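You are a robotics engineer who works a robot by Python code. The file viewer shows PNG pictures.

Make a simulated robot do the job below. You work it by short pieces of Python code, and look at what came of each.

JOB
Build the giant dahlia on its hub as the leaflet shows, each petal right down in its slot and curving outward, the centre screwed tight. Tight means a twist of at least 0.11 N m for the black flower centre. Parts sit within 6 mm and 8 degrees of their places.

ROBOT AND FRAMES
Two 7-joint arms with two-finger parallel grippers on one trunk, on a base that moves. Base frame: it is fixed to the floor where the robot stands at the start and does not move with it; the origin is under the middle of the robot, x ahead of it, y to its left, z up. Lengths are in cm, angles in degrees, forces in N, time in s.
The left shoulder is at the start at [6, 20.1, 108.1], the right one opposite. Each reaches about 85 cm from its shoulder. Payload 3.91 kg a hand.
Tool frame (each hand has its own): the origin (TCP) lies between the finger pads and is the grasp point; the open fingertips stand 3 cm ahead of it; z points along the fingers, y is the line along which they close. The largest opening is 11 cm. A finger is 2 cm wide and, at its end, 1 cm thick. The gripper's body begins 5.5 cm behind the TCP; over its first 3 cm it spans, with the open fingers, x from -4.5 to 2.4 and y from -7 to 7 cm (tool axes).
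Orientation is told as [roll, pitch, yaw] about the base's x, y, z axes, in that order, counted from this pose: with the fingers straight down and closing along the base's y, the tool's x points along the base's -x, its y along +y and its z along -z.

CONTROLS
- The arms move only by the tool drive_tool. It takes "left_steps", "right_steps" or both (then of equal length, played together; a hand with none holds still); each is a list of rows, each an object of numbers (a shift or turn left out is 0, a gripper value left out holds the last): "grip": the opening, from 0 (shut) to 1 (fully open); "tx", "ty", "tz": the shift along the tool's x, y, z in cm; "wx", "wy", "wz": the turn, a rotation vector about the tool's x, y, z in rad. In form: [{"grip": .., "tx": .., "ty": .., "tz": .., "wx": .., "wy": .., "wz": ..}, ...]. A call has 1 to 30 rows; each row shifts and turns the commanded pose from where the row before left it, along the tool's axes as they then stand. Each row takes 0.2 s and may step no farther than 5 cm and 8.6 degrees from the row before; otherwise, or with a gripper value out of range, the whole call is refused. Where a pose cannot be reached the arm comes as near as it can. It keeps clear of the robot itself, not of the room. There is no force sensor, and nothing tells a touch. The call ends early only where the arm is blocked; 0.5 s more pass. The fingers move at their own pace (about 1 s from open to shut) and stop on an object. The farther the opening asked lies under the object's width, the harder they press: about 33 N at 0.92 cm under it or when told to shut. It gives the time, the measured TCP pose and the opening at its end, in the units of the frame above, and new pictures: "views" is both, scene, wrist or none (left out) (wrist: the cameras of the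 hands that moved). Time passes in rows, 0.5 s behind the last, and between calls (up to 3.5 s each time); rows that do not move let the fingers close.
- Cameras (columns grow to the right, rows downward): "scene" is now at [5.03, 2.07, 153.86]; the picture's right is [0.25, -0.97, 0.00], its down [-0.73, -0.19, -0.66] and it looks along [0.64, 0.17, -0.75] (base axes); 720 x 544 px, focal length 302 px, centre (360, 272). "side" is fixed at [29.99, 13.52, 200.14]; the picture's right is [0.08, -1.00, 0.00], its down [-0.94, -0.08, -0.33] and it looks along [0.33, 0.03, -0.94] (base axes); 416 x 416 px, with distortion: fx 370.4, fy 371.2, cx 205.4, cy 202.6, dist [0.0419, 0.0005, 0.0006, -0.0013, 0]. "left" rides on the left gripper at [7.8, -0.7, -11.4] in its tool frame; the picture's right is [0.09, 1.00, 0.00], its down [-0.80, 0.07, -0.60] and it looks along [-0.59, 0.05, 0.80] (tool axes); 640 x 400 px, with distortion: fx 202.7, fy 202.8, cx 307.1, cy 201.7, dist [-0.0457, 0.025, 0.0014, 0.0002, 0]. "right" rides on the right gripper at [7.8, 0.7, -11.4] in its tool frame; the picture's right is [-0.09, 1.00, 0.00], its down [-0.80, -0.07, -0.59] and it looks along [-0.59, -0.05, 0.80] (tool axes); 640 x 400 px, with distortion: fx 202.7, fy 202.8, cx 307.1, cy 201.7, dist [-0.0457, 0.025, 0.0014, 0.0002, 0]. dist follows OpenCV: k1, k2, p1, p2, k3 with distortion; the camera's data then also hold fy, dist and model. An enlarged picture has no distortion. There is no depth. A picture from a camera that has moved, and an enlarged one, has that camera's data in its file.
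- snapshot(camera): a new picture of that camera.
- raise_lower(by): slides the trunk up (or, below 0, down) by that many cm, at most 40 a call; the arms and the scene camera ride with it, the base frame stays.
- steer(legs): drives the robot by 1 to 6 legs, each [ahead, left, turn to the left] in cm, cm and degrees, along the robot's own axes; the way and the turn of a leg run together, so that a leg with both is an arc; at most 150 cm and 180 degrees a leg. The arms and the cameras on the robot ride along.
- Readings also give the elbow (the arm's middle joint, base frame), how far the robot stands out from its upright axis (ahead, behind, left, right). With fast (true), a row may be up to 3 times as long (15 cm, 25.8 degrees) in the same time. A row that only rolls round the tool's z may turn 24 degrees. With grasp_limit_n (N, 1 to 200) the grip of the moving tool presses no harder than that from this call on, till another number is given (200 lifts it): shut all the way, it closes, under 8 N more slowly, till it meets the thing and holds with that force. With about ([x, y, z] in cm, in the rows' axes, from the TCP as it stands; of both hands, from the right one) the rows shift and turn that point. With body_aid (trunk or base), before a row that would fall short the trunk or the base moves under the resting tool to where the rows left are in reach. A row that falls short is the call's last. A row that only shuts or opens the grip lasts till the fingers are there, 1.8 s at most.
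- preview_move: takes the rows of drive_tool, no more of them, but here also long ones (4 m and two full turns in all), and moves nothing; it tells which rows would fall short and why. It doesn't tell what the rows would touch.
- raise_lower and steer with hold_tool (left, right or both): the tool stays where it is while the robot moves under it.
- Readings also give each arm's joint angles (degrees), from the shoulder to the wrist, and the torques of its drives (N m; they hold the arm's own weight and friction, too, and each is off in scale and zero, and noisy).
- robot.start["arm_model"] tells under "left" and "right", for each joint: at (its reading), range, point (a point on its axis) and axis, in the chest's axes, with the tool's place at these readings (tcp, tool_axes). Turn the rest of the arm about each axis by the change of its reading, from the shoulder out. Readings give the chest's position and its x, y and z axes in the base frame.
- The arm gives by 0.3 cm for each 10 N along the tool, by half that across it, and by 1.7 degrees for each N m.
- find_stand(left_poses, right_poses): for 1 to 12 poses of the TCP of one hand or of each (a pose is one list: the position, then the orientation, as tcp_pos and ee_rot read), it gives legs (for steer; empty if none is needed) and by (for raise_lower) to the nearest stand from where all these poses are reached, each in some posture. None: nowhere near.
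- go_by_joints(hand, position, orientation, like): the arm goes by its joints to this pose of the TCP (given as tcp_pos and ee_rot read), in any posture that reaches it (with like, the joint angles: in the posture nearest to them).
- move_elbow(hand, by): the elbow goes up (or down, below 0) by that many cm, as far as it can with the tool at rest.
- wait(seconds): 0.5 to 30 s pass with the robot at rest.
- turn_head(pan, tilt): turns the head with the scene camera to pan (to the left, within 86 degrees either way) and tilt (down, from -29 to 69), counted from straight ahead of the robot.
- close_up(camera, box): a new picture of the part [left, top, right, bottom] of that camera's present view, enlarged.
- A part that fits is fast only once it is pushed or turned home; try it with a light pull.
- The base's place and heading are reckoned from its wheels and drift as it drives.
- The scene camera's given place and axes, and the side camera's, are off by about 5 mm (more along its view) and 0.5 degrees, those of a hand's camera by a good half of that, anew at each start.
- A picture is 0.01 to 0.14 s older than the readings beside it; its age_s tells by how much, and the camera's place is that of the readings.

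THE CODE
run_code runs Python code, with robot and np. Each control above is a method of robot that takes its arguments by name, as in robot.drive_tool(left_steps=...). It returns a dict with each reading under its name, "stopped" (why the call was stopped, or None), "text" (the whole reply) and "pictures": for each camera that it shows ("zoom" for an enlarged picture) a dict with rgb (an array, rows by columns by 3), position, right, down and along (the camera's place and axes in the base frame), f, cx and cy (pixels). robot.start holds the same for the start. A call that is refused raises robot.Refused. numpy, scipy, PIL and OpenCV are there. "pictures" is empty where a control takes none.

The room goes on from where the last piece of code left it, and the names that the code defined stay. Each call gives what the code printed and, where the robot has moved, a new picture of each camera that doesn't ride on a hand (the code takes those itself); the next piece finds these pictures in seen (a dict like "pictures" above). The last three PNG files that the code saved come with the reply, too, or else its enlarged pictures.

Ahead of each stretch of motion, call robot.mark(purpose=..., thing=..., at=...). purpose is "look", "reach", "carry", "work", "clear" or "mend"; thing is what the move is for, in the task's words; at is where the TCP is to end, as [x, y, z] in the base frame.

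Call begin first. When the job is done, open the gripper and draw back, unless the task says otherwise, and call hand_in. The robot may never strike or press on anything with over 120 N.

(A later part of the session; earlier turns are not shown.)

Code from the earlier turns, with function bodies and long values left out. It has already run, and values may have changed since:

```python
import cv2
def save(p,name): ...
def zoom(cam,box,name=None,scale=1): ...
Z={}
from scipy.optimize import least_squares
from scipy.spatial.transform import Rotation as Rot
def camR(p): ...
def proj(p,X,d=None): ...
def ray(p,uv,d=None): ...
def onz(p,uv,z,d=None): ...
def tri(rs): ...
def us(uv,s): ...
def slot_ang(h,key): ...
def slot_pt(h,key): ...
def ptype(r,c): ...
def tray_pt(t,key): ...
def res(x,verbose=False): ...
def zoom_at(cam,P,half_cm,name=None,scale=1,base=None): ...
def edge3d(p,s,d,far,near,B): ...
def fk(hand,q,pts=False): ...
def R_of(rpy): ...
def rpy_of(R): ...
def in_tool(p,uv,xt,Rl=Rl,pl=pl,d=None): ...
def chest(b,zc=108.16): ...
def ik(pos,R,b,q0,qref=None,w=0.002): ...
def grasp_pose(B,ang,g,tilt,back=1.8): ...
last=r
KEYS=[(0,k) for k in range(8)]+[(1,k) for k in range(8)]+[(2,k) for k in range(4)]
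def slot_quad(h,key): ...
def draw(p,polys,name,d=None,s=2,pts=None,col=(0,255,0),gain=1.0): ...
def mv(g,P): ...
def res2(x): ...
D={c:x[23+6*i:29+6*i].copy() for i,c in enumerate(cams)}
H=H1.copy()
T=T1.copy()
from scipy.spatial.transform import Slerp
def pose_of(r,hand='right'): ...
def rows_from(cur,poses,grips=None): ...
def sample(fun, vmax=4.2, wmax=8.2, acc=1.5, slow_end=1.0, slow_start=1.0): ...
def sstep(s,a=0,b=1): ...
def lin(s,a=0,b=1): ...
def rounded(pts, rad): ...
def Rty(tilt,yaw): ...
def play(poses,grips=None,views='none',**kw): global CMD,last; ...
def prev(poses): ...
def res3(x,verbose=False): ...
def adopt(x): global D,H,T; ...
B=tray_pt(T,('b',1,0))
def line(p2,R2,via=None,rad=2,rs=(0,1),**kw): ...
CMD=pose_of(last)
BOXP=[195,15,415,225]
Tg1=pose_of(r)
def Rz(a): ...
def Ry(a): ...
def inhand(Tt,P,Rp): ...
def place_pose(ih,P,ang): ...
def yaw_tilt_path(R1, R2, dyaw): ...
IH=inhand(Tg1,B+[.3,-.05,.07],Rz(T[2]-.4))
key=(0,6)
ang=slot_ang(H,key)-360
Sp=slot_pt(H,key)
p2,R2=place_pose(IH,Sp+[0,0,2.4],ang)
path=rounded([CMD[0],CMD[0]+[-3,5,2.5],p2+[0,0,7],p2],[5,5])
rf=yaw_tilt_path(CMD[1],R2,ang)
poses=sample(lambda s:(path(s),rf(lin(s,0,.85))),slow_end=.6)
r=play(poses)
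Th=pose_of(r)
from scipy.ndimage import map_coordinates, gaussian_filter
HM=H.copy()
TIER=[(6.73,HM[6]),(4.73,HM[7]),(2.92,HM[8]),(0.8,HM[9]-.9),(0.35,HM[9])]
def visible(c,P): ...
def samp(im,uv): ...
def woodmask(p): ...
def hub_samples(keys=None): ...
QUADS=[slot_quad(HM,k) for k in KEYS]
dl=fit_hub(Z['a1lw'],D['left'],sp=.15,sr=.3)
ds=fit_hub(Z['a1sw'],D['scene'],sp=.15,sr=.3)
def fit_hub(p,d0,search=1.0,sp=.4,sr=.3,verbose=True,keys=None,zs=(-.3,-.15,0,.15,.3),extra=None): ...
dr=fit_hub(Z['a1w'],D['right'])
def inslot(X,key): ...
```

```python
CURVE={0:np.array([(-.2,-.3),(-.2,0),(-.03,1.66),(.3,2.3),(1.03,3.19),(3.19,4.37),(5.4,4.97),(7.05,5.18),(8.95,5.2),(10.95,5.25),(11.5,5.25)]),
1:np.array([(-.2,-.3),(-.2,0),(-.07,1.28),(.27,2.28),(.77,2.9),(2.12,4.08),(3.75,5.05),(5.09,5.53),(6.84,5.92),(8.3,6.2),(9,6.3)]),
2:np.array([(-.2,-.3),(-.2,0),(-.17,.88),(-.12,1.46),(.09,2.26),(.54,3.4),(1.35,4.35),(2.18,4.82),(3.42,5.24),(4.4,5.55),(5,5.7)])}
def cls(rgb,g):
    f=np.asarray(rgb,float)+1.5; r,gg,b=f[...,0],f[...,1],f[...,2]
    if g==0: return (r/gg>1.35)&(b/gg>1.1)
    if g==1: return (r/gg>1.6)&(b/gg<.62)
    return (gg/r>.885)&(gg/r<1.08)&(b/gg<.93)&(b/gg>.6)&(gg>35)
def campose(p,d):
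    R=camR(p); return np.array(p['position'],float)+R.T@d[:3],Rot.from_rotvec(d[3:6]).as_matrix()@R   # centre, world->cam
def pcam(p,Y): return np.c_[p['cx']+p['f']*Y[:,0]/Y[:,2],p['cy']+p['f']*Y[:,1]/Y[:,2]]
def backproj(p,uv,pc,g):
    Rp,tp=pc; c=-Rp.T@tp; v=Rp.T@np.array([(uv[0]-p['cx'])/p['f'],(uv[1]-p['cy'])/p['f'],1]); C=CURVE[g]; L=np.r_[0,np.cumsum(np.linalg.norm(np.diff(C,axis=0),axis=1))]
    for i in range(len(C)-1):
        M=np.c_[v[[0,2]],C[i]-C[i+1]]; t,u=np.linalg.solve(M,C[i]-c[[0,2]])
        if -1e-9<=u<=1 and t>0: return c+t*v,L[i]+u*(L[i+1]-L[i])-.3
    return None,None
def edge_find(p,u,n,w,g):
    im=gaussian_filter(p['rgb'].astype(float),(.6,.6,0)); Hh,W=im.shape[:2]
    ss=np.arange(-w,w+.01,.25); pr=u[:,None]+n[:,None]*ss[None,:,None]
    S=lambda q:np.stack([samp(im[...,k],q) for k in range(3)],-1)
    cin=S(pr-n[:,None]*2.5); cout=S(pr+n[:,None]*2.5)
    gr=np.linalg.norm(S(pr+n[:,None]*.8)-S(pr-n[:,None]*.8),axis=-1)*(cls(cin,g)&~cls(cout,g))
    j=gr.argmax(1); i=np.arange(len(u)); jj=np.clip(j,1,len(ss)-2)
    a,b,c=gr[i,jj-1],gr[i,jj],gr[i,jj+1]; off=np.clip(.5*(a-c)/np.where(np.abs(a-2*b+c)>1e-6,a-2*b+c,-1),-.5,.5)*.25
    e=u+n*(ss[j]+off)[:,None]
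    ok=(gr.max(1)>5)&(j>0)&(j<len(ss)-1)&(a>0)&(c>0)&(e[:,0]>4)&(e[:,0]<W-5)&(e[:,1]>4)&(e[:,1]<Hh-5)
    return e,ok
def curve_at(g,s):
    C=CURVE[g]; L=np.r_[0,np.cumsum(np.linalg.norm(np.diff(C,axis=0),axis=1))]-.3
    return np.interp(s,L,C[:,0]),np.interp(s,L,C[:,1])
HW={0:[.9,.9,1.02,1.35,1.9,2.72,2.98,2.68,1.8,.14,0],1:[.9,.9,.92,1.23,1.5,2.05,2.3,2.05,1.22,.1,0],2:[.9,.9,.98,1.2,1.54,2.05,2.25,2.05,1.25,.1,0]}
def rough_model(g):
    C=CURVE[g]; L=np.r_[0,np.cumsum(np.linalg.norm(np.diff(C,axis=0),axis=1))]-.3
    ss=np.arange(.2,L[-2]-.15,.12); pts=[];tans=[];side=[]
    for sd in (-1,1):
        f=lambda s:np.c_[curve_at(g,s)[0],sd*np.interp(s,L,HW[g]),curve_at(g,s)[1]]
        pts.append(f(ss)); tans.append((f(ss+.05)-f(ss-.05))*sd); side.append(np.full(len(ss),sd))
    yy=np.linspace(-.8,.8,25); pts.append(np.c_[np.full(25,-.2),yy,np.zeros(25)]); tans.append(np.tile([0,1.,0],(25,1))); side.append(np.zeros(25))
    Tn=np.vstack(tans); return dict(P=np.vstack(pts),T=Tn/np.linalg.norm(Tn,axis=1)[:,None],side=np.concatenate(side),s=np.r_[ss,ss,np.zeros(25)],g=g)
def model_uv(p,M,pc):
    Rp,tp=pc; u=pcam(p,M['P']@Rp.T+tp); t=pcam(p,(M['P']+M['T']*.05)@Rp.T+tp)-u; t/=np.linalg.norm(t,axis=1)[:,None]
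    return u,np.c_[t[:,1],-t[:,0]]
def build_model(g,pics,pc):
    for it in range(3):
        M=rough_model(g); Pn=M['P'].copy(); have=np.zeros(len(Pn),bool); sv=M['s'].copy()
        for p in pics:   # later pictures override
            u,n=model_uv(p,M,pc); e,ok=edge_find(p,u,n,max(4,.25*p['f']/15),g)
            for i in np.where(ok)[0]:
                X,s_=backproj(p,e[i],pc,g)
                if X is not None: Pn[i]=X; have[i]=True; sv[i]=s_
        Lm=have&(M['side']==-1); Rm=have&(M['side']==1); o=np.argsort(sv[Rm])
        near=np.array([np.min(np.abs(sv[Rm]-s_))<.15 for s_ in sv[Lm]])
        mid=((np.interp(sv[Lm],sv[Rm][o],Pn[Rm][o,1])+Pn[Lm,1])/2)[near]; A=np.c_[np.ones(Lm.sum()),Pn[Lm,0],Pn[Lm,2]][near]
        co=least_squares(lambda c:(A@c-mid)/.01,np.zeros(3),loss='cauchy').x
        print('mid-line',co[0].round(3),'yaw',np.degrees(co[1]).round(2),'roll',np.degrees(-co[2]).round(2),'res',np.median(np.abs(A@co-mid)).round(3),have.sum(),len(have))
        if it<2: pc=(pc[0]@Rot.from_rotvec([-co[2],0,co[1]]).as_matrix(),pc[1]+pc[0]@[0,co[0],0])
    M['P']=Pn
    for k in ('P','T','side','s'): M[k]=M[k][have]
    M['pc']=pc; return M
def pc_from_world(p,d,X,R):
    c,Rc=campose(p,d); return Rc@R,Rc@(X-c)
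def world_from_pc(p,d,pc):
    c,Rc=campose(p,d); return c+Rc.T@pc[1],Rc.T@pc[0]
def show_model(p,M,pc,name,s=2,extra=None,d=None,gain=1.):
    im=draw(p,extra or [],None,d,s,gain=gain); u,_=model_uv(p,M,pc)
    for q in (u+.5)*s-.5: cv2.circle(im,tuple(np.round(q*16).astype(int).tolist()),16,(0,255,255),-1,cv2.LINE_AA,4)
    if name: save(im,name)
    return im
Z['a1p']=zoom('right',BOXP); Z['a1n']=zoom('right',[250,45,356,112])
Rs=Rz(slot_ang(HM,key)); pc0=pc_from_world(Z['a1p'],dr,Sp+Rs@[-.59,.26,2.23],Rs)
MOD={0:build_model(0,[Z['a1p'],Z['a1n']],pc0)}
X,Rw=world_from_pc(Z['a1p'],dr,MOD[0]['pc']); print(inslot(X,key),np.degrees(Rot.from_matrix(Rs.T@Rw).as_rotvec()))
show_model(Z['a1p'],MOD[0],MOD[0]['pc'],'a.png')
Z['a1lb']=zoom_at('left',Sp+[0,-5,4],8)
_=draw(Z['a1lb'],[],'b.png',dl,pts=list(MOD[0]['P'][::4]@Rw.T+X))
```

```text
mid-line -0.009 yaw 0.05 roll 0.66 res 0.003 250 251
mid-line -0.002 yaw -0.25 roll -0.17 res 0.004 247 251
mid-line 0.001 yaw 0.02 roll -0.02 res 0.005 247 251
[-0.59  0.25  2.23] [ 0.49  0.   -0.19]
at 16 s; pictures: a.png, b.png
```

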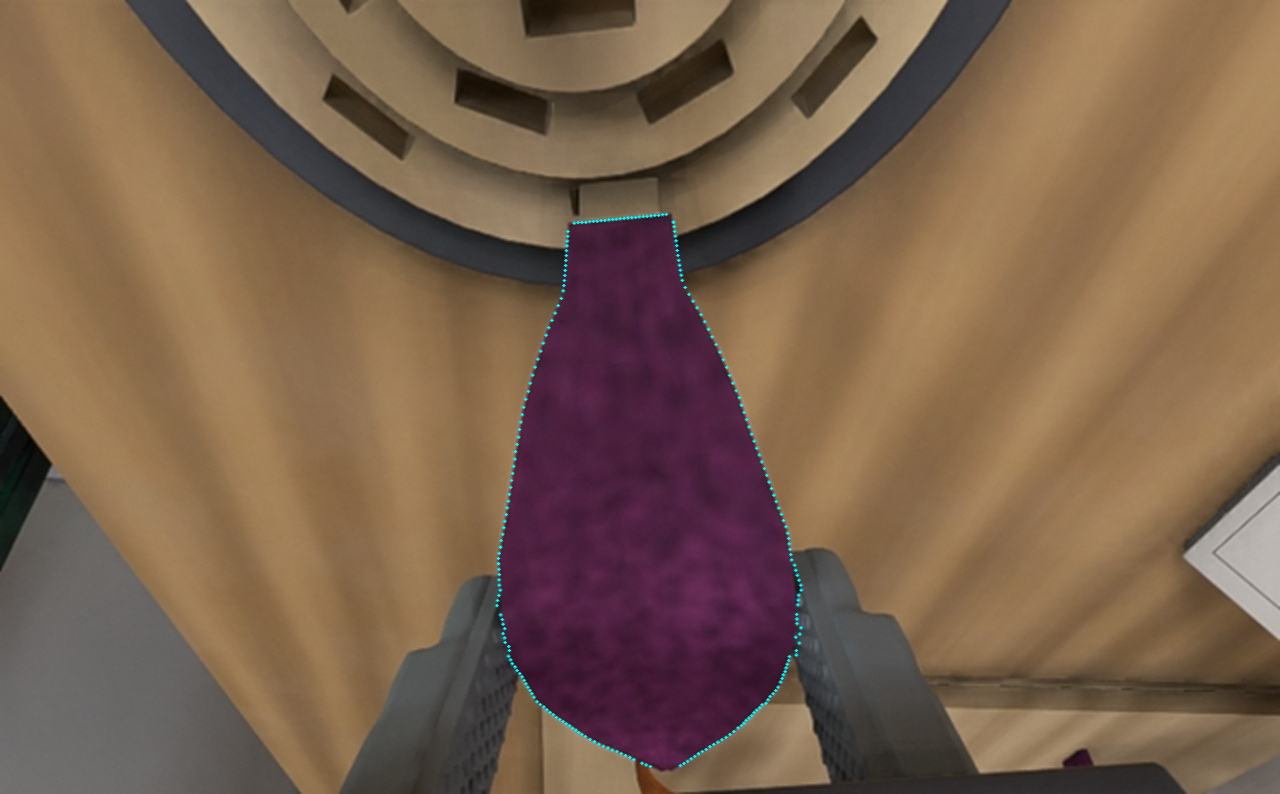

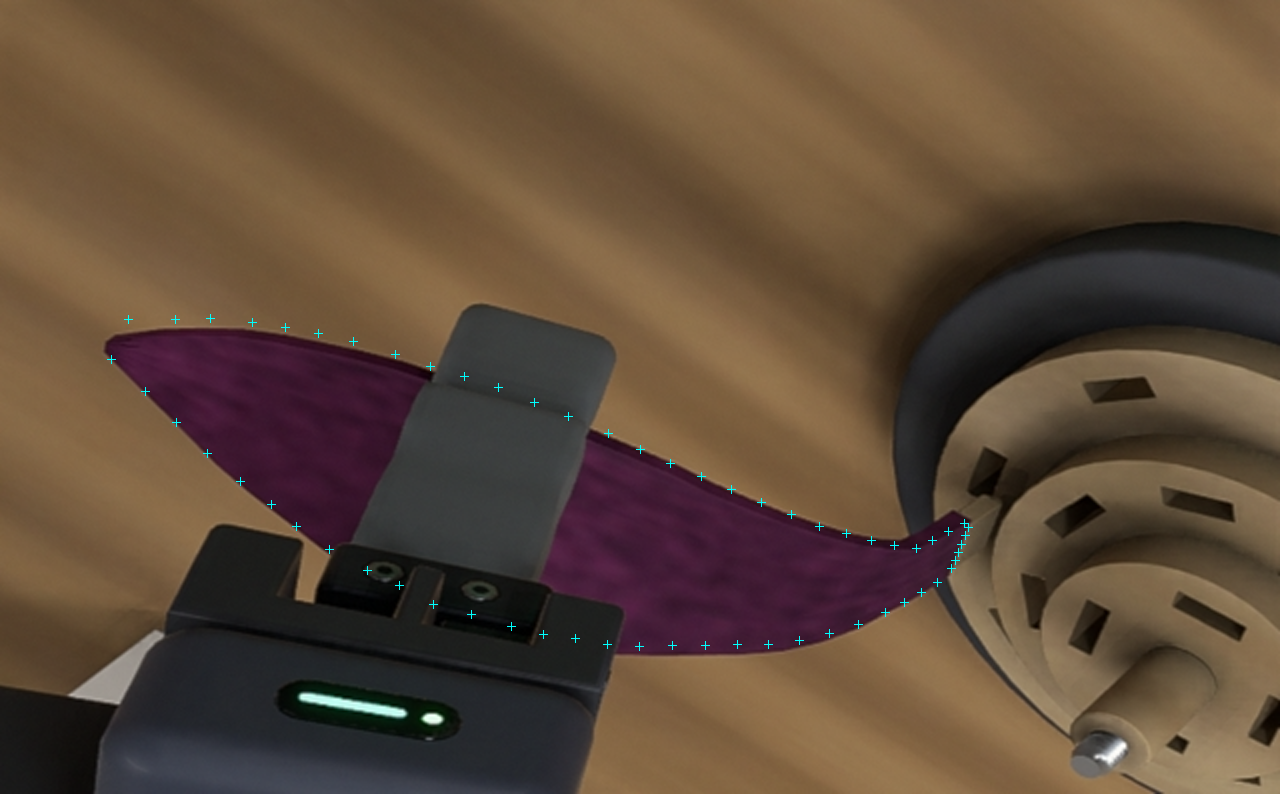

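```python
def crop_show(p,P,d,half,s,polys=[],gain=1.):
    uv=proj(p,P,d)[0]; x0,y0=int(uv[0]-half),int(uv[1]-half); q=dict(p); q['rgb']=np.ascontiguousarray(p['rgb'][max(y0,0):y0+2*half,max(x0,0):x0+2*half]); q['cx']=p['cx']-max(x0,0); q['cy']=p['cy']-max(y0,0)
    return q,draw(q,polys,None,d,s,gain=gain)
tabside=np.array([[-.2,-.7,0],[.2,-.7,0],[.2,-.7,-1.2],[-.2,-.7,-1.2]])
Z['t_s']=zoom_at('scene',X,9); Z['t_l']=zoom_at('left',X,6)
qs,i1=crop_show(Z['t_s'],X,ds,45,8,gain=1.8); ql,i2=crop_show(Z['t_l'],X,dl,45,8,gain=1.8)
_,j1=crop_show(Z['t_s'],X,ds,45,8,[tabside@Rw.T+X],gain=1.8); _,j2=crop_show(Z['t_l'],X,dl,45,8,[tabside@Rw.T+X],gain=1.8)
save(np.hstack([i1,i2]),'a.png'); save(np.hstack([j1,j2]),'b.png')
```

```text
at 16 s; pictures: a.png, b.png
```

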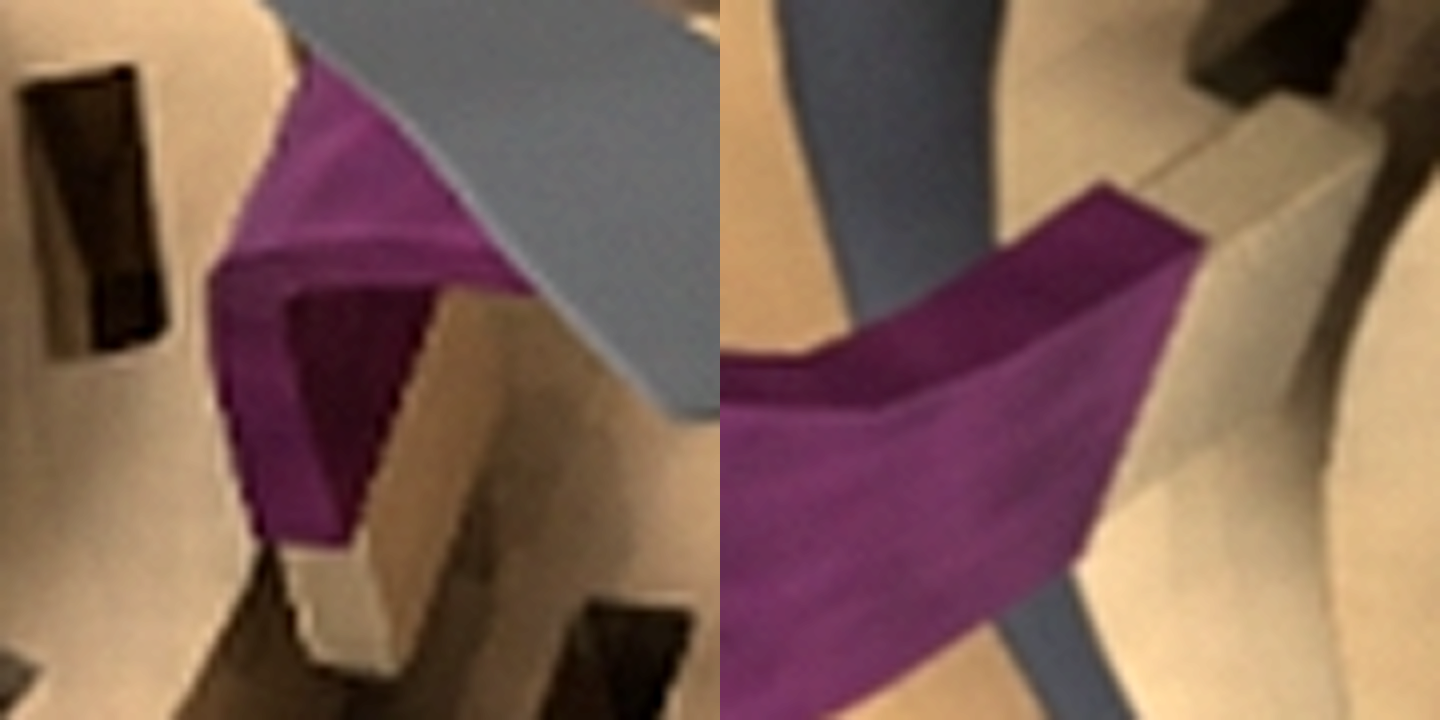

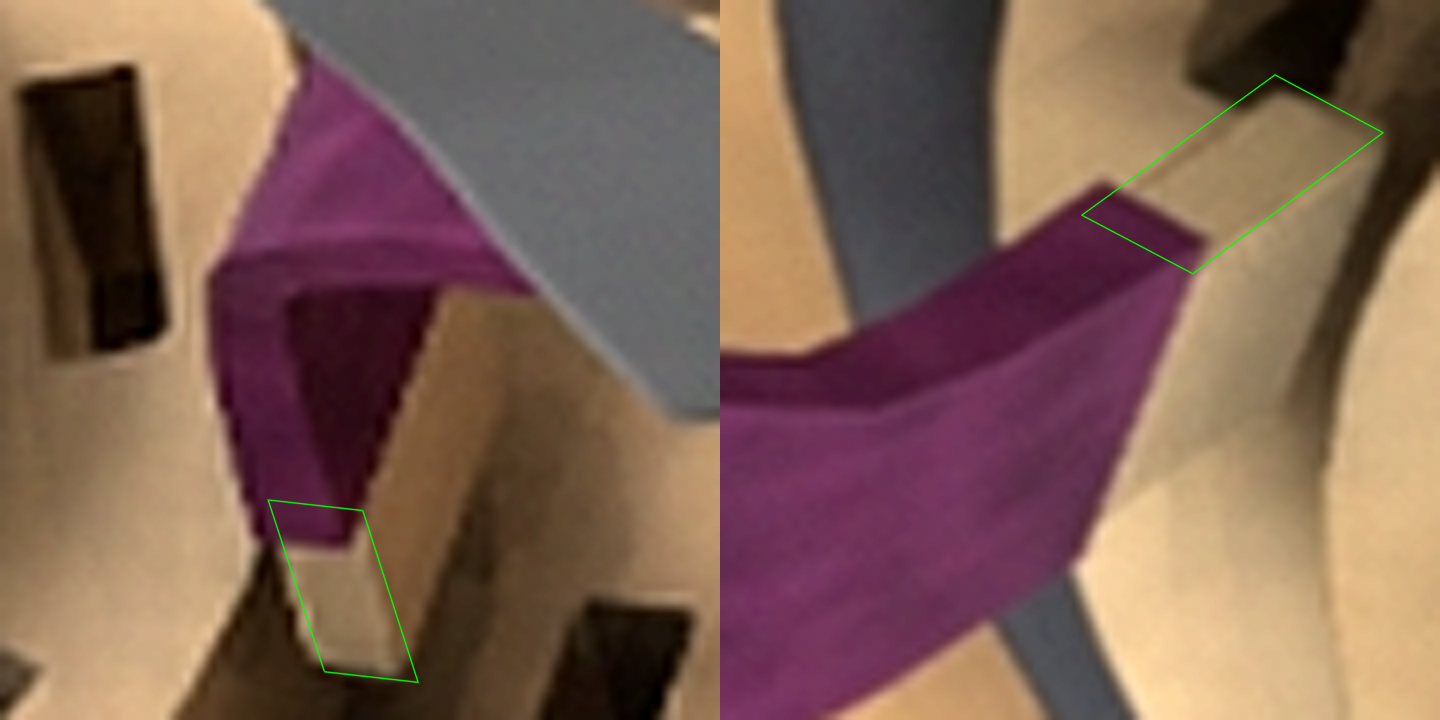

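```python
def lean(C,a):
    a=np.radians(a); return np.c_[C[:,0]*np.cos(a)-C[:,1]*np.sin(a),C[:,0]*np.sin(a)+C[:,1]*np.cos(a)]
C=CURVE[0].copy(); C[:,1]+=[0,0,0,.03,.12,.22,.28,.3,.3,.3,.3]; C[2:]=lean(C[2:],1.5); CURVE[0]=C
pc0=pc_from_world(Z['a1p'],dr,Sp+Rs@[-.595,.25,2.23],Rs@Ry(1.5))
MOD[0]=build_model(0,[Z['a1p'],Z['a1n']],pc0)
def fit_petal(pics,M,pc,verbose=True,ws=(.5,.25,.1,.06),sp=.5,sr=4):
    g=M['g']; x=np.zeros(6); piv=np.array([CURVE[g][5,0],0,CURVE[g][5,1]])
    def mk(x):
        Rx=Rot.from_rotvec(x[3:]).as_matrix(); return pc[0]@Rx,pc[1]+pc[0]@(x[:3]+piv-Rx@piv)
    for w in ws:
        E=[]
        for p in pics:
            u,n=model_uv(p,M,mk(x)); ppc=p['f']/15; e,ok=edge_find(p,u,n,max(2.5,w*ppc),g); E.append((p,e[ok],n[ok],ok,max(.3,.008*ppc)*max(1,w/.1)))
        def raw(x):
            Rp,tp=mk(x); return np.concatenate([((pcam(p,M['P'][ok]@Rp.T+tp)-e)*n).sum(1)/sg_ for p,e,n,ok,sg_ in E])
        x=least_squares(lambda x:np.r_[(lambda r:np.sign(r)*np.sqrt(np.log1p(r*r)))(raw(x)),x[:3]/sp,np.degrees(x[3:])/sr],x).x
    r=np.abs(raw(x))
    fit_petal.n=[int(e[3].sum()) for e in E]; fit_petal.med=float(np.median(r))
    if verbose: print('petalfit n',fit_petal.n,'med',np.median(r).round(2),'good',(r<1.5).mean().round(2),'shift',x[:3],np.degrees(x[3:]))
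    return mk(x)
BOXN={0:[250,45,356,112]}; BOXH={0:[205,0,385,112]}; BOXB={0:BOXP}
DR=dr.copy(); PC=MOD[0]['pc']; LOG=[]
def measure(g,key,name=None,search=1.0,d0=None,hub=True,ws=(.5,.25,.1,.06)):
    global DR,PC,MEAS,ph,pp,pn
    ph=zoom('right',BOXH[g]); pp=zoom('right',BOXB[g]); pn=zoom('right',BOXN[g])
    if hub: DR=fit_hub(ph,D['right'] if d0 is None else d0,search=search)
    PC=fit_petal([pp,pn],MOD[g],PC,ws=ws)
    X,Rw=world_from_pc(pp,DR,PC); Rs=Rz(slot_ang(HM,key)); o=inslot(X,key); rv=np.degrees(Rot.from_matrix(Rs.T@Rw).as_rotvec())
    tabb=inslot(X+Rw@[0,0,-1.2],key)
    print('petal in slot: origin',o,'tab end',tabb,'rot',rv); MEAS=(X,Rw)
    LOG.append(dict(g=g,key=key,cmd=CMD,read=pose_of(last),cam=campose(pp,DR),X=X,Rw=Rw,pc=PC,q=last['right_joint angles'],o=o,rv=rv))
    if name:
        Rp,tp=PC; tab=np.array([[-.18,-.7,0],[-.18,.7,0],[-.18,.7,-1.2],[-.18,-.7,-1.2]])@Rw.T+X
        a=show_model(ph,MOD[g],PC,None,1.4,QUADS+[tab],DR,gain=1.2); b=show_model(pp,MOD[g],PC,None,1.4)
        save(np.hstack([a,b[:,200:700]]),name)
    return o,rv
# camera in tool frame (with my correction)
cc,Rc=campose(Z['a1p'],D['right']); CT=(Th[1].T@(cc-Th[0]),Rc@Th[1]); print(CT)
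def petal_in_tool(pc): return CT[0]+CT[1].T@pc[1],CT[1].T@pc[0]
def target(key,off,rot=(0,0,0)):
    # command that takes the measured petal to slot + off (slot axes)
    X,Rw=MEAS; Rs=Rz(slot_ang(HM,key)); Xg=slot_pt(HM,key)+Rs@np.array(off,float); dR=Rs@Rot.from_rotvec(np.radians(rot)).as_matrix()@Rw.T
    pt,_=petal_in_tool(PC); R2=dR@CMD[1]
    return CMD[0]+CMD[1]@pt+(Xg-X)-R2@pt,R2
measure(0,key)
p2,R2=target(key,[0,0,1.6]); print(p2-CMD[0])
r=play(line(p2,R2,vmax=1.0,acc=.4))
o,rv=measure(0,key,'a.png',d0=DR,search=.5)
```

```text
mid-line 0.001 yaw 0.22 roll 0.63 res 0.005 251 253
mid-line -0.001 yaw -0.2 roll -0.08 res 0.004 250 253
mid-line -0.0 yaw -0.04 roll -0.06 res 0.004 249 253
(array([  7.47,   0.45, -11.27]), array([[-0.09,  1.  , -0.  ],
       [-0.8 , -0.07, -0.59],
       [-0.59, -0.05,  0.81]]))
hubfit n 117 good 117 slots 8 med mm 0.04 shift(world) [ 0.49  0.56 -0.24] rot(world) [ 0.27 -0.01 -0.08]
petalfit n [249, 73] med 0.13 good 0.99 shift [ 0. -0.  0.] [-0.01  0.    0.01]
petal in slot: origin [-0.59  0.24  2.22] tab end [-0.63  0.25  1.02] rot [0.55 1.54 0.02]
[-0.1  -0.44 -0.51]
t 17.2 rows 2 pos [59.93 37.89 91.22] rot [-0.7, -26.4, -78.8] err [-0.41 -0.08 -0.01] [ 0.17 -0.18  0.09] open 5.78 q [-27.1, 71.2, -29.0, 52.8, -8.9, 84.4, 140.2] tau [-6.94, -18.52, -0.26, -5.23, -0.39, 0.24, 0.05]
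hubfit n 109 good 108 slots 7 med mm 0.04 shift(world) [0.1  0.12 0.12] rot(world) [-0.03  0.04  0.08]
petalfit n [248, 73] med 0.13 good 0.98 shift [-0.  0. -0.] [-0.01 -0.01  0.  ]
petal in slot: origin [ 0.06 -0.08  1.53] tab end [ 0.06 -0.08  0.33] rot [-0.05  0.21  0.01]
at 17 s; pictures: scene, side, a.png
```

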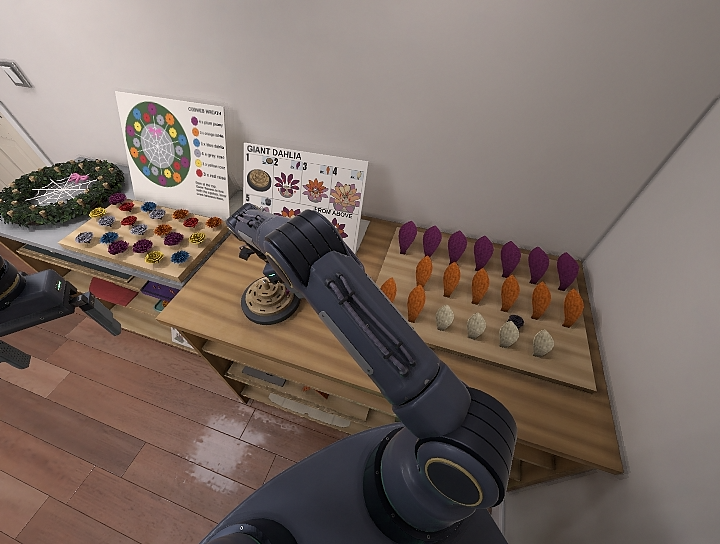

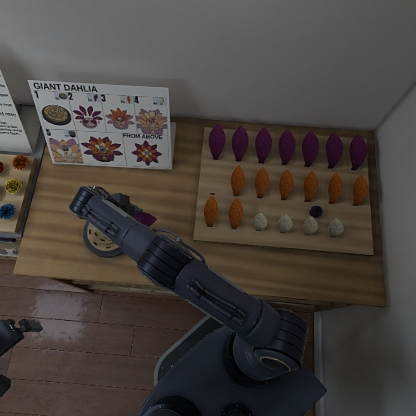

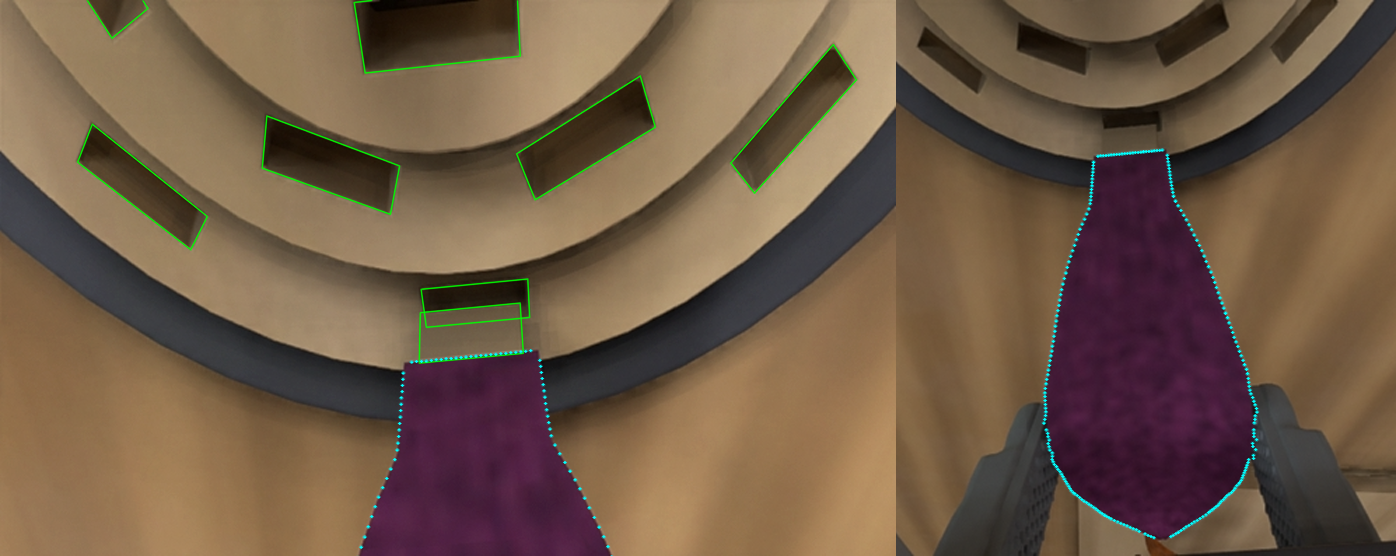

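```python
o,rv=measure(0,key,d0=DR,search=.3)
pa,Ra=target(key,[0,0,1.4]); pb,Rb=target(key,[0,0,.7])
poses=[(pa,Ra),((pa*2+pb)/3,Ra),((pa+2*pb)/3,Ra),(pb,Rb)]
r=play(poses)
o,rv=measure(0,key,'a.png',d0=DR,search=.3)
```

```text
hubfit n 109 good 108 slots 7 med mm 0.04 shift(world) [0. 0. 0.] rot(world) [-0.01  0.01 -0.  ]
petalfit n [247, 73] med 0.14 good 0.97 shift [-0. -0. -0.] [ 0.   -0.01 -0.  ]
petal in slot: origin [ 0.06 -0.08  1.53] tab end [ 0.06 -0.08  0.33] rot [-0.06  0.2   0.  ]
t 18.2 rows 4 pos [60.14 37.91 90.42] rot [-0.7, -26.8, -78.8] err [-0.25 -0.15  0.01] [-0.04 -0.16  0.1 ] open 5.78 q [-26.7, 72.5, -29.0, 52.0, -8.9, 84.3, 140.4] tau [-6.68, -18.25, -0.13, -5.31, -0.36, 0.27, 0.09]
hubfit n 103 good 102 slots 7 med mm 0.04 shift(world) [-0.01 -0.09 -0.02] rot(world) [-0.03  0.12  0.01]
petalfit n [247, 73] med 0.25 good 0.98 shift [-0.    0.    0.01] [0.  0.5 0. ]
petal in slot: origin [ 0.04 -0.01  0.77] tab end [ 0.04 -0.01 -0.43] rot [0.03 0.06 0.01]
at 18 s; pictures: scene, side, a.png
```

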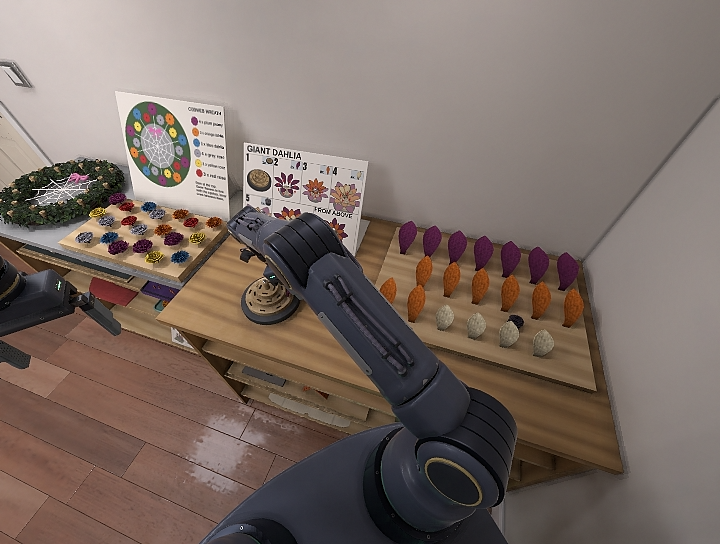

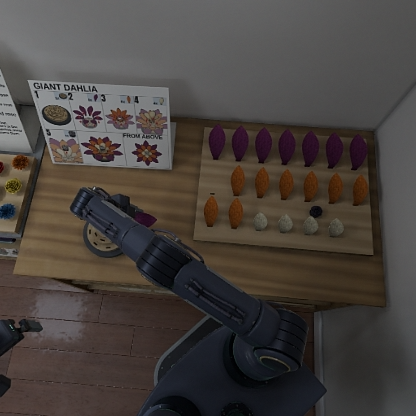

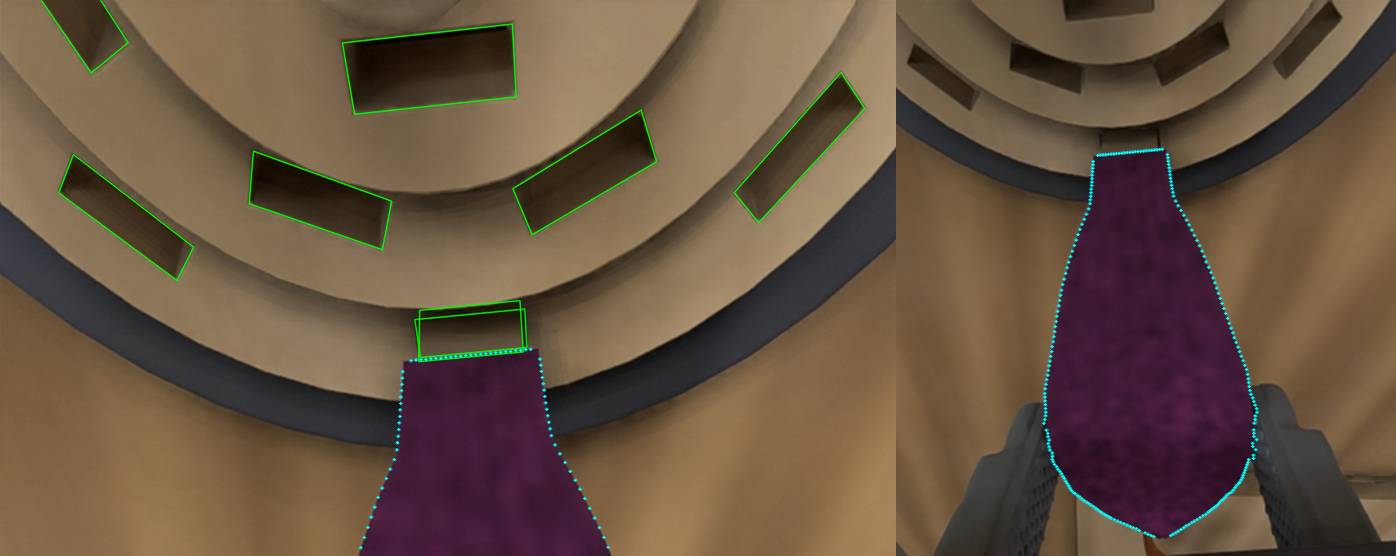

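```python
robot.mark(purpose='work',thing='purple petal 1',at=[float(a) for a in CMD[0]-[0,0,.9]])
p0=CMD[0].copy()
r=play([(p0-[0,0,z],CMD[1]) for z in (.3,.6,.8,.9)])
o,rv=measure(0,key,'a.png',d0=DR,search=.3)
_=zoom_at('left',Sp+[0,-2,2],5,'b.png',1.5)
```

```text
t 19.2 rows 4 pos [60.09 37.81 89.72] rot [-0.5, -26.8, -78.9] err [-0.3  -0.25  0.21] [-0.   -0.33  0.09] open 5.78 q [-26.5, 73.2, -29.0, 52.1, -8.8, 83.5, 140.6] tau [-7.06, -17.23, 0.48, -4.55, -0.03, -0.1, 0.07]
hubfit n 95 good 94 slots 7 med mm 0.03 shift(world) [-0.11 -0.09  0.07] rot(world) [ 0.05  0.09 -0.  ]
petalfit n [246, 73] med 0.26 good 0.97 shift [-0.  0.  0.] [-0.01  0.13 -0.01]
petal in slot: origin [0.02 0.01 0.02] tab end [ 0.02  0.01 -1.18] rot [-0.03  0.17 -0.01]
at 19 s; pictures: scene, side, a.png, b.png
```

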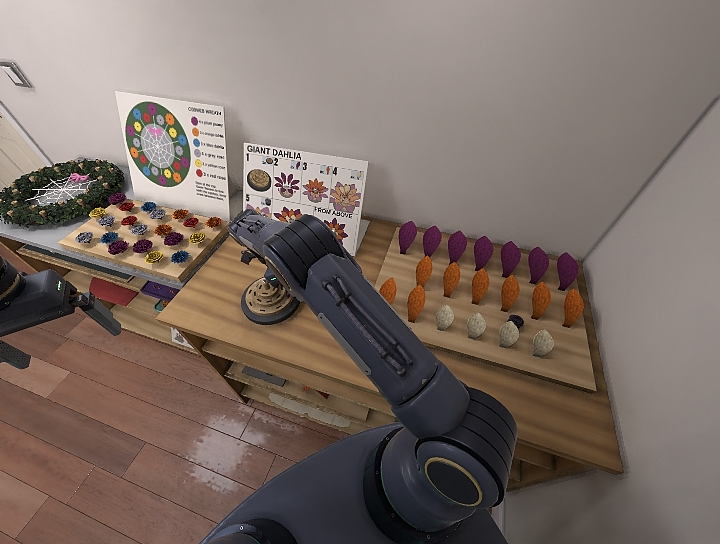

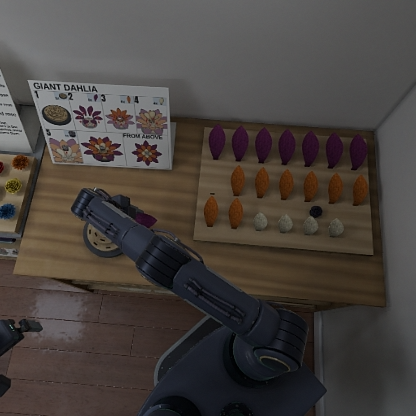

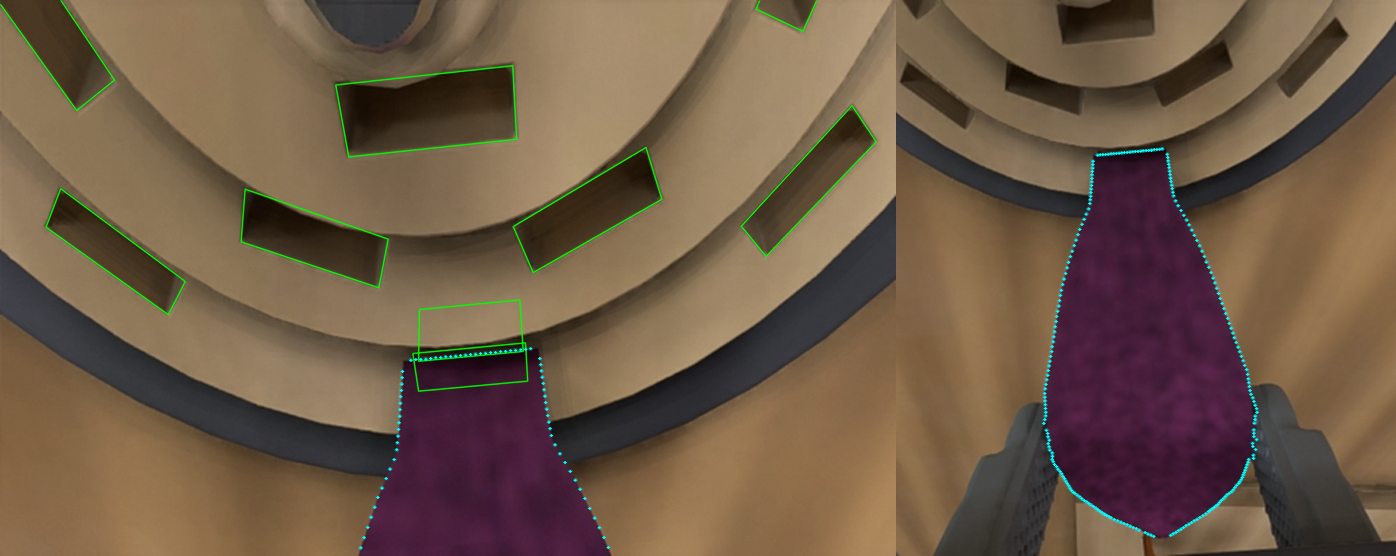

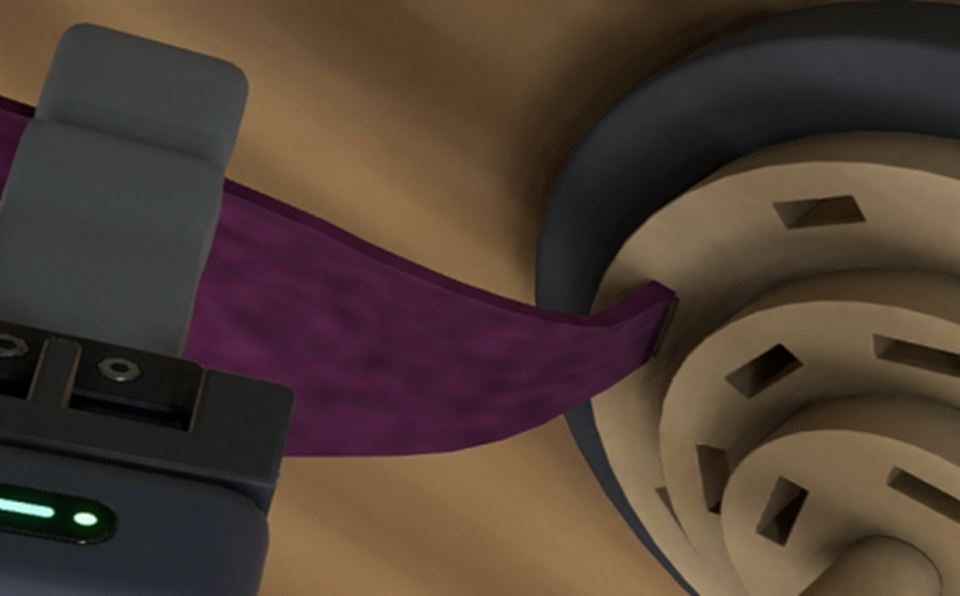

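```python
p0=CMD[0].copy()
r=play([(p0-[0,0,.2],CMD[1])])
o,rv=measure(0,key,d0=DR,search=.3)
r=play([(p0+[0,0,.1],CMD[1]),(p0+[0,0,.35],CMD[1])])
o,rv=measure(0,key,d0=DR,search=.3)
```

```text
t 19.9 rows 1 pos [60.12 37.75 89.54] rot [-0.6, -27.0, -78.8] err [-0.27 -0.31  0.23] [-0.22 -0.29  0.14] open 5.78 q [-26.3, 73.4, -29.0, 52.0, -8.9, 83.5, 140.5] tau [-7.36, -15.31, 0.99, -4.93, 0.32, -0.85, 0.17]
hubfit n 102 good 99 slots 8 med mm 0.04 shift(world) [ 0.07  0.22 -0.11] rot(world) [-0.01 -0.02 -0.01]
petalfit n [240, 73] med 0.33 good 0.95 shift [-0.01  0.    0.06] [-0.    1.74 -0.  ]
petal in slot: origin [0.   0.02 0.04] tab end [-0.04  0.02 -1.16] rot [-0.12  1.78  0.06]
t 20.7 rows 2 pos [60.04 38.03 89.84] rot [-0.6, -26.9, -78.8] err [-0.35 -0.03 -0.02] [-0.12 -0.27  0.14] open 5.78 q [-26.6, 73.1, -29.0, 51.9, -8.8, 83.9, 140.5] tau [-6.97, -18.6, 0.1, -5.19, -0.28, 0.26, 0.08]
hubfit n 100 good 97 slots 8 med mm 0.04 shift(world) [-0.05 -0.11 -0.1 ] rot(world) [-0.05 -0.07 -0.07]
petalfit n [245, 73] med 0.25 good 0.97 shift [ 0.01  0.   -0.06] [ 0.01 -1.72 -0.  ]
petal in slot: origin [-0.02 -0.01  0.17] tab end [-0.02 -0.01 -1.03] rot [-0.02  0.14 -0.  ]
at 21 s; pictures: scene, side, 115_zoom.png, 116_zoom.png, 117_zoom.png
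```

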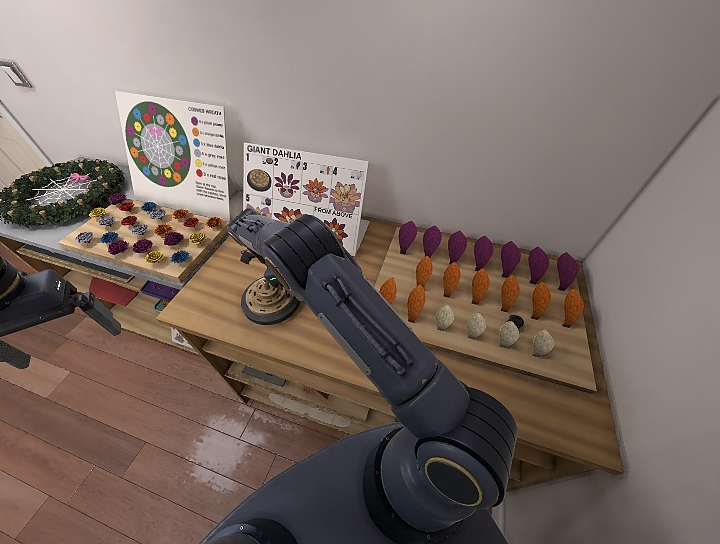

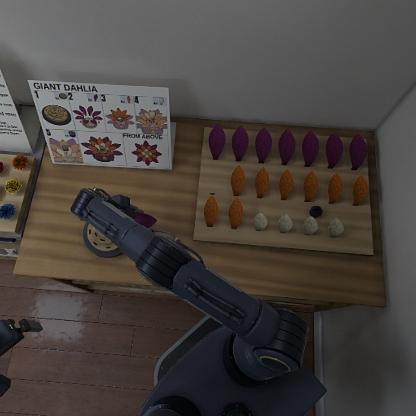

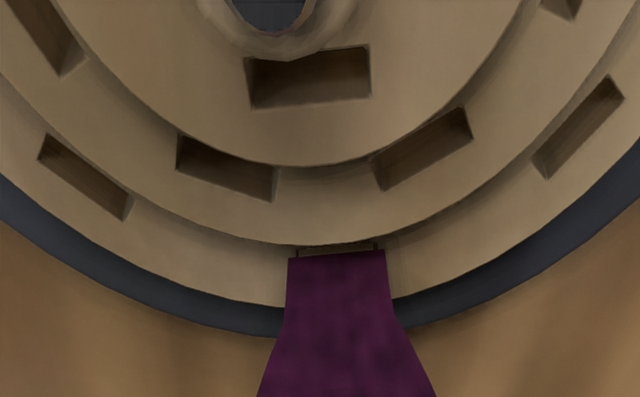

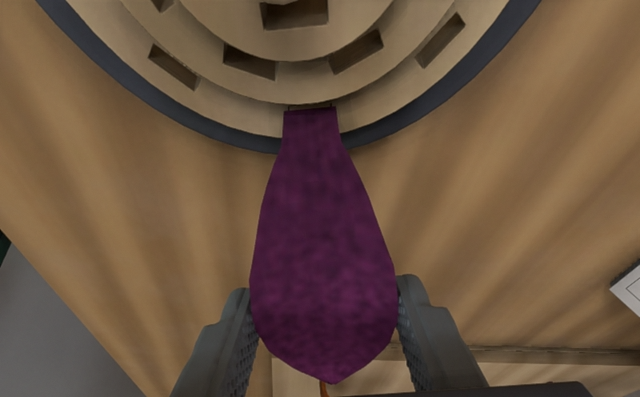

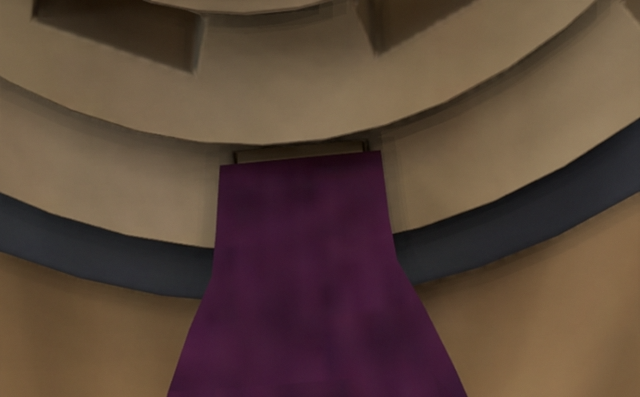

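```python
def true_tcp(L):
    c,Rc=L['cam']; R=Rc.T@CT[1]; return c-R@CT[0],R
for L in LOG:
    p,R=true_tcp(L); Rs=Rz(slot_ang(HM,L['key']))
    print('cmd',Rs.T@(L['cmd'][0]-LOG[0]['cmd'][0]),'true-cmd',Rs.T@(p-L['cmd'][0]),Rs.T@np.degrees(Rot.from_matrix(R@L['cmd'][1].T).as_rotvec()),'read-cmd',Rs.T@(L['read'][0]-L['cmd'][0]),Rs.T@np.degrees(Rot.from_matrix(L['read'][1]@L['cmd'][1].T).as_rotvec()),'o',L['o'],L['rv'])
_=zoom_at('scene',slot_pt(HM,(0,4)),2.5,'a.png',1.2)
_=zoom('right',[255,0,345,50],'b.png',1.5)
```

```text
cmd [0. 0. 0.] true-cmd [-0.56  0.27 -0.21] [ 0.24  0.36 -0.06] read-cmd [-0.06 -0.3   0.08] [0.18 0.1  0.02] o [-0.59  0.24  2.22] [0.55 1.54 0.02]
cmd [ 0.42 -0.18 -0.51] true-cmd [-0.47  0.2  -0.3 ] [ 0.2   0.58 -0.05] read-cmd [-0.   -0.42 -0.01] [0.2  0.14 0.09] o [ 0.06 -0.08  1.53] [-0.05  0.21  0.01]
cmd [ 0.42 -0.18 -0.51] true-cmd [-0.47  0.2  -0.3 ] [ 0.19  0.58 -0.05] read-cmd [-0.   -0.42 -0.01] [0.2  0.14 0.09] o [ 0.06 -0.08  1.53] [-0.06  0.2   0.  ]
cmd [ 0.33 -0.11 -1.33] true-cmd [-0.43  0.19 -0.23] [ 0.21  0.14 -0.04] read-cmd [ 0.11 -0.28  0.01] [ 0.15 -0.07  0.1 ] o [ 0.04 -0.01  0.77] [0.03 0.06 0.01]
cmd [ 0.33 -0.11 -2.23] true-cmd [-0.44  0.22 -0.09] [ 0.16  0.12 -0.05] read-cmd [ 0.19 -0.34  0.21] [ 0.33 -0.06  0.09] o [0.02 0.01 0.02] [-0.03  0.17 -0.01]
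cmd [ 0.33 -0.11 -2.43] true-cmd [-0.33  0.24 -0.03] [ 0.08 -0.01  0.02] read-cmd [ 0.26 -0.33  0.23] [ 0.24 -0.26  0.14] o [0.   0.02 0.04] [-0.12  1.78  0.06]
cmd [ 0.33 -0.11 -1.88] true-cmd [-0.49  0.19 -0.3 ] [ 0.18  0.08 -0.05] read-cmd [-0.03 -0.35 -0.02] [ 0.24 -0.16  0.14] o [-0.02 -0.01  0.17] [-0.02  0.14 -0.  ]
at 21 s; pictures: a.png, b.png
```

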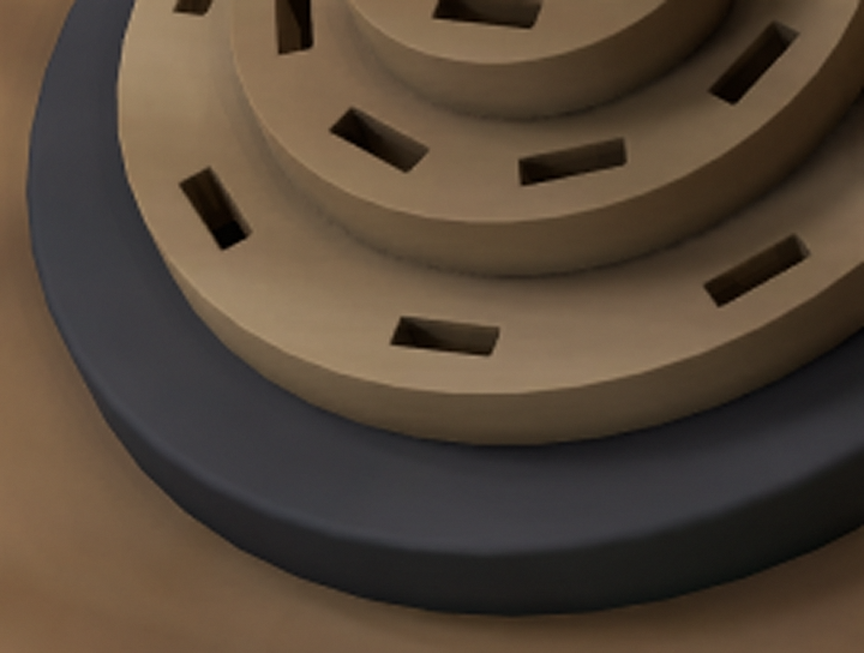

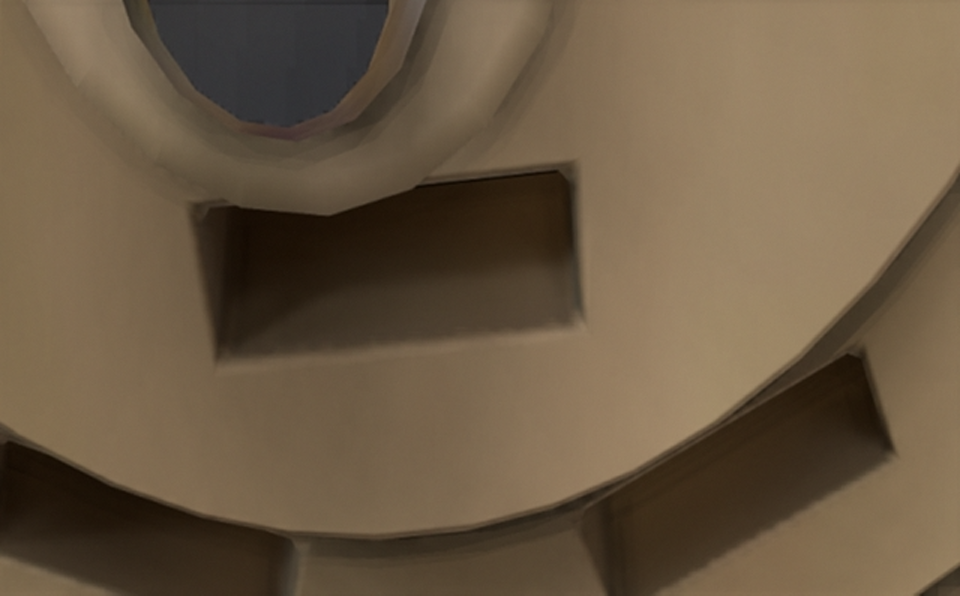

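```python
pz=CMD[0].copy(); Rc_=CMD[1]   # petal origin at +0.17
r=play([(pz+[0,0,z],Rc_) for z in (.4,.9,1.3,1.3,1.05,.7,.3,-.1,-.4,-.65,-.8)])
o,rv=measure(0,key,'a.png',d0=DR,search=.3)
r=play([(pz+[0,0,z],Rc_) for z in (-.4,-.15,-.05)])
o,rv=measure(0,key,d0=DR,search=.3)
```

```text
t 23.1 rows 11 pos [60.13 37.66 89.44] rot [-0.8, -27.3, -78.7] err [-0.26 -0.4   0.38] [-0.54 -0.17  0.15] open 5.78 q [-26.3, 73.8, -29.2, 51.7, -8.8, 83.8, 140.4] tau [-6.87, -14.61, 2.06, -5.97, 0.62, -1.62, 0.16]
hubfit n 93 good 90 slots 7 med mm 0.03 shift(world) [ 0.04 -0.06  0.17] rot(world) [ 0.18 -0.11 -0.07]
petalfit n [247, 71] med 0.41 good 0.94 shift [-0.02  0.    0.11] [-0.02  2.89 -0.02]
petal in slot: origin [ 0.01 -0.01  0.04] tab end [-0.05 -0.01 -1.16] rot [-0.07  2.78 -0.09]
t 23.8 rows 3 pos [60.06 37.93 89.71] rot [-0.9, -26.8, -78.8] err [-0.33 -0.13 -0.1 ] [-0.07  0.02  0.01] open 5.78 q [-26.5, 73.3, -29.1, 51.7, -8.6, 83.9, 140.4] tau [-7.41, -19.15, 0.12, -5.3, -0.21, 0.29, 0.09]
hubfit n 90 good 90 slots 7 med mm 0.03 shift(world) [-0.06 -0.14 -0.01] rot(world) [-0.11  0.09  0.12]
petalfit n [232, 73] med 0.31 good 0.95 shift [ 0.02 -0.   -0.07] [ 0.04 -1.93  0.03]
petal in slot: origin [-0.01 -0.01  0.03] tab end [-0.03 -0.01 -1.17] rot [-0.15  1.01 -0.01]
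at 24 s; pictures: scene, side, a.png
```

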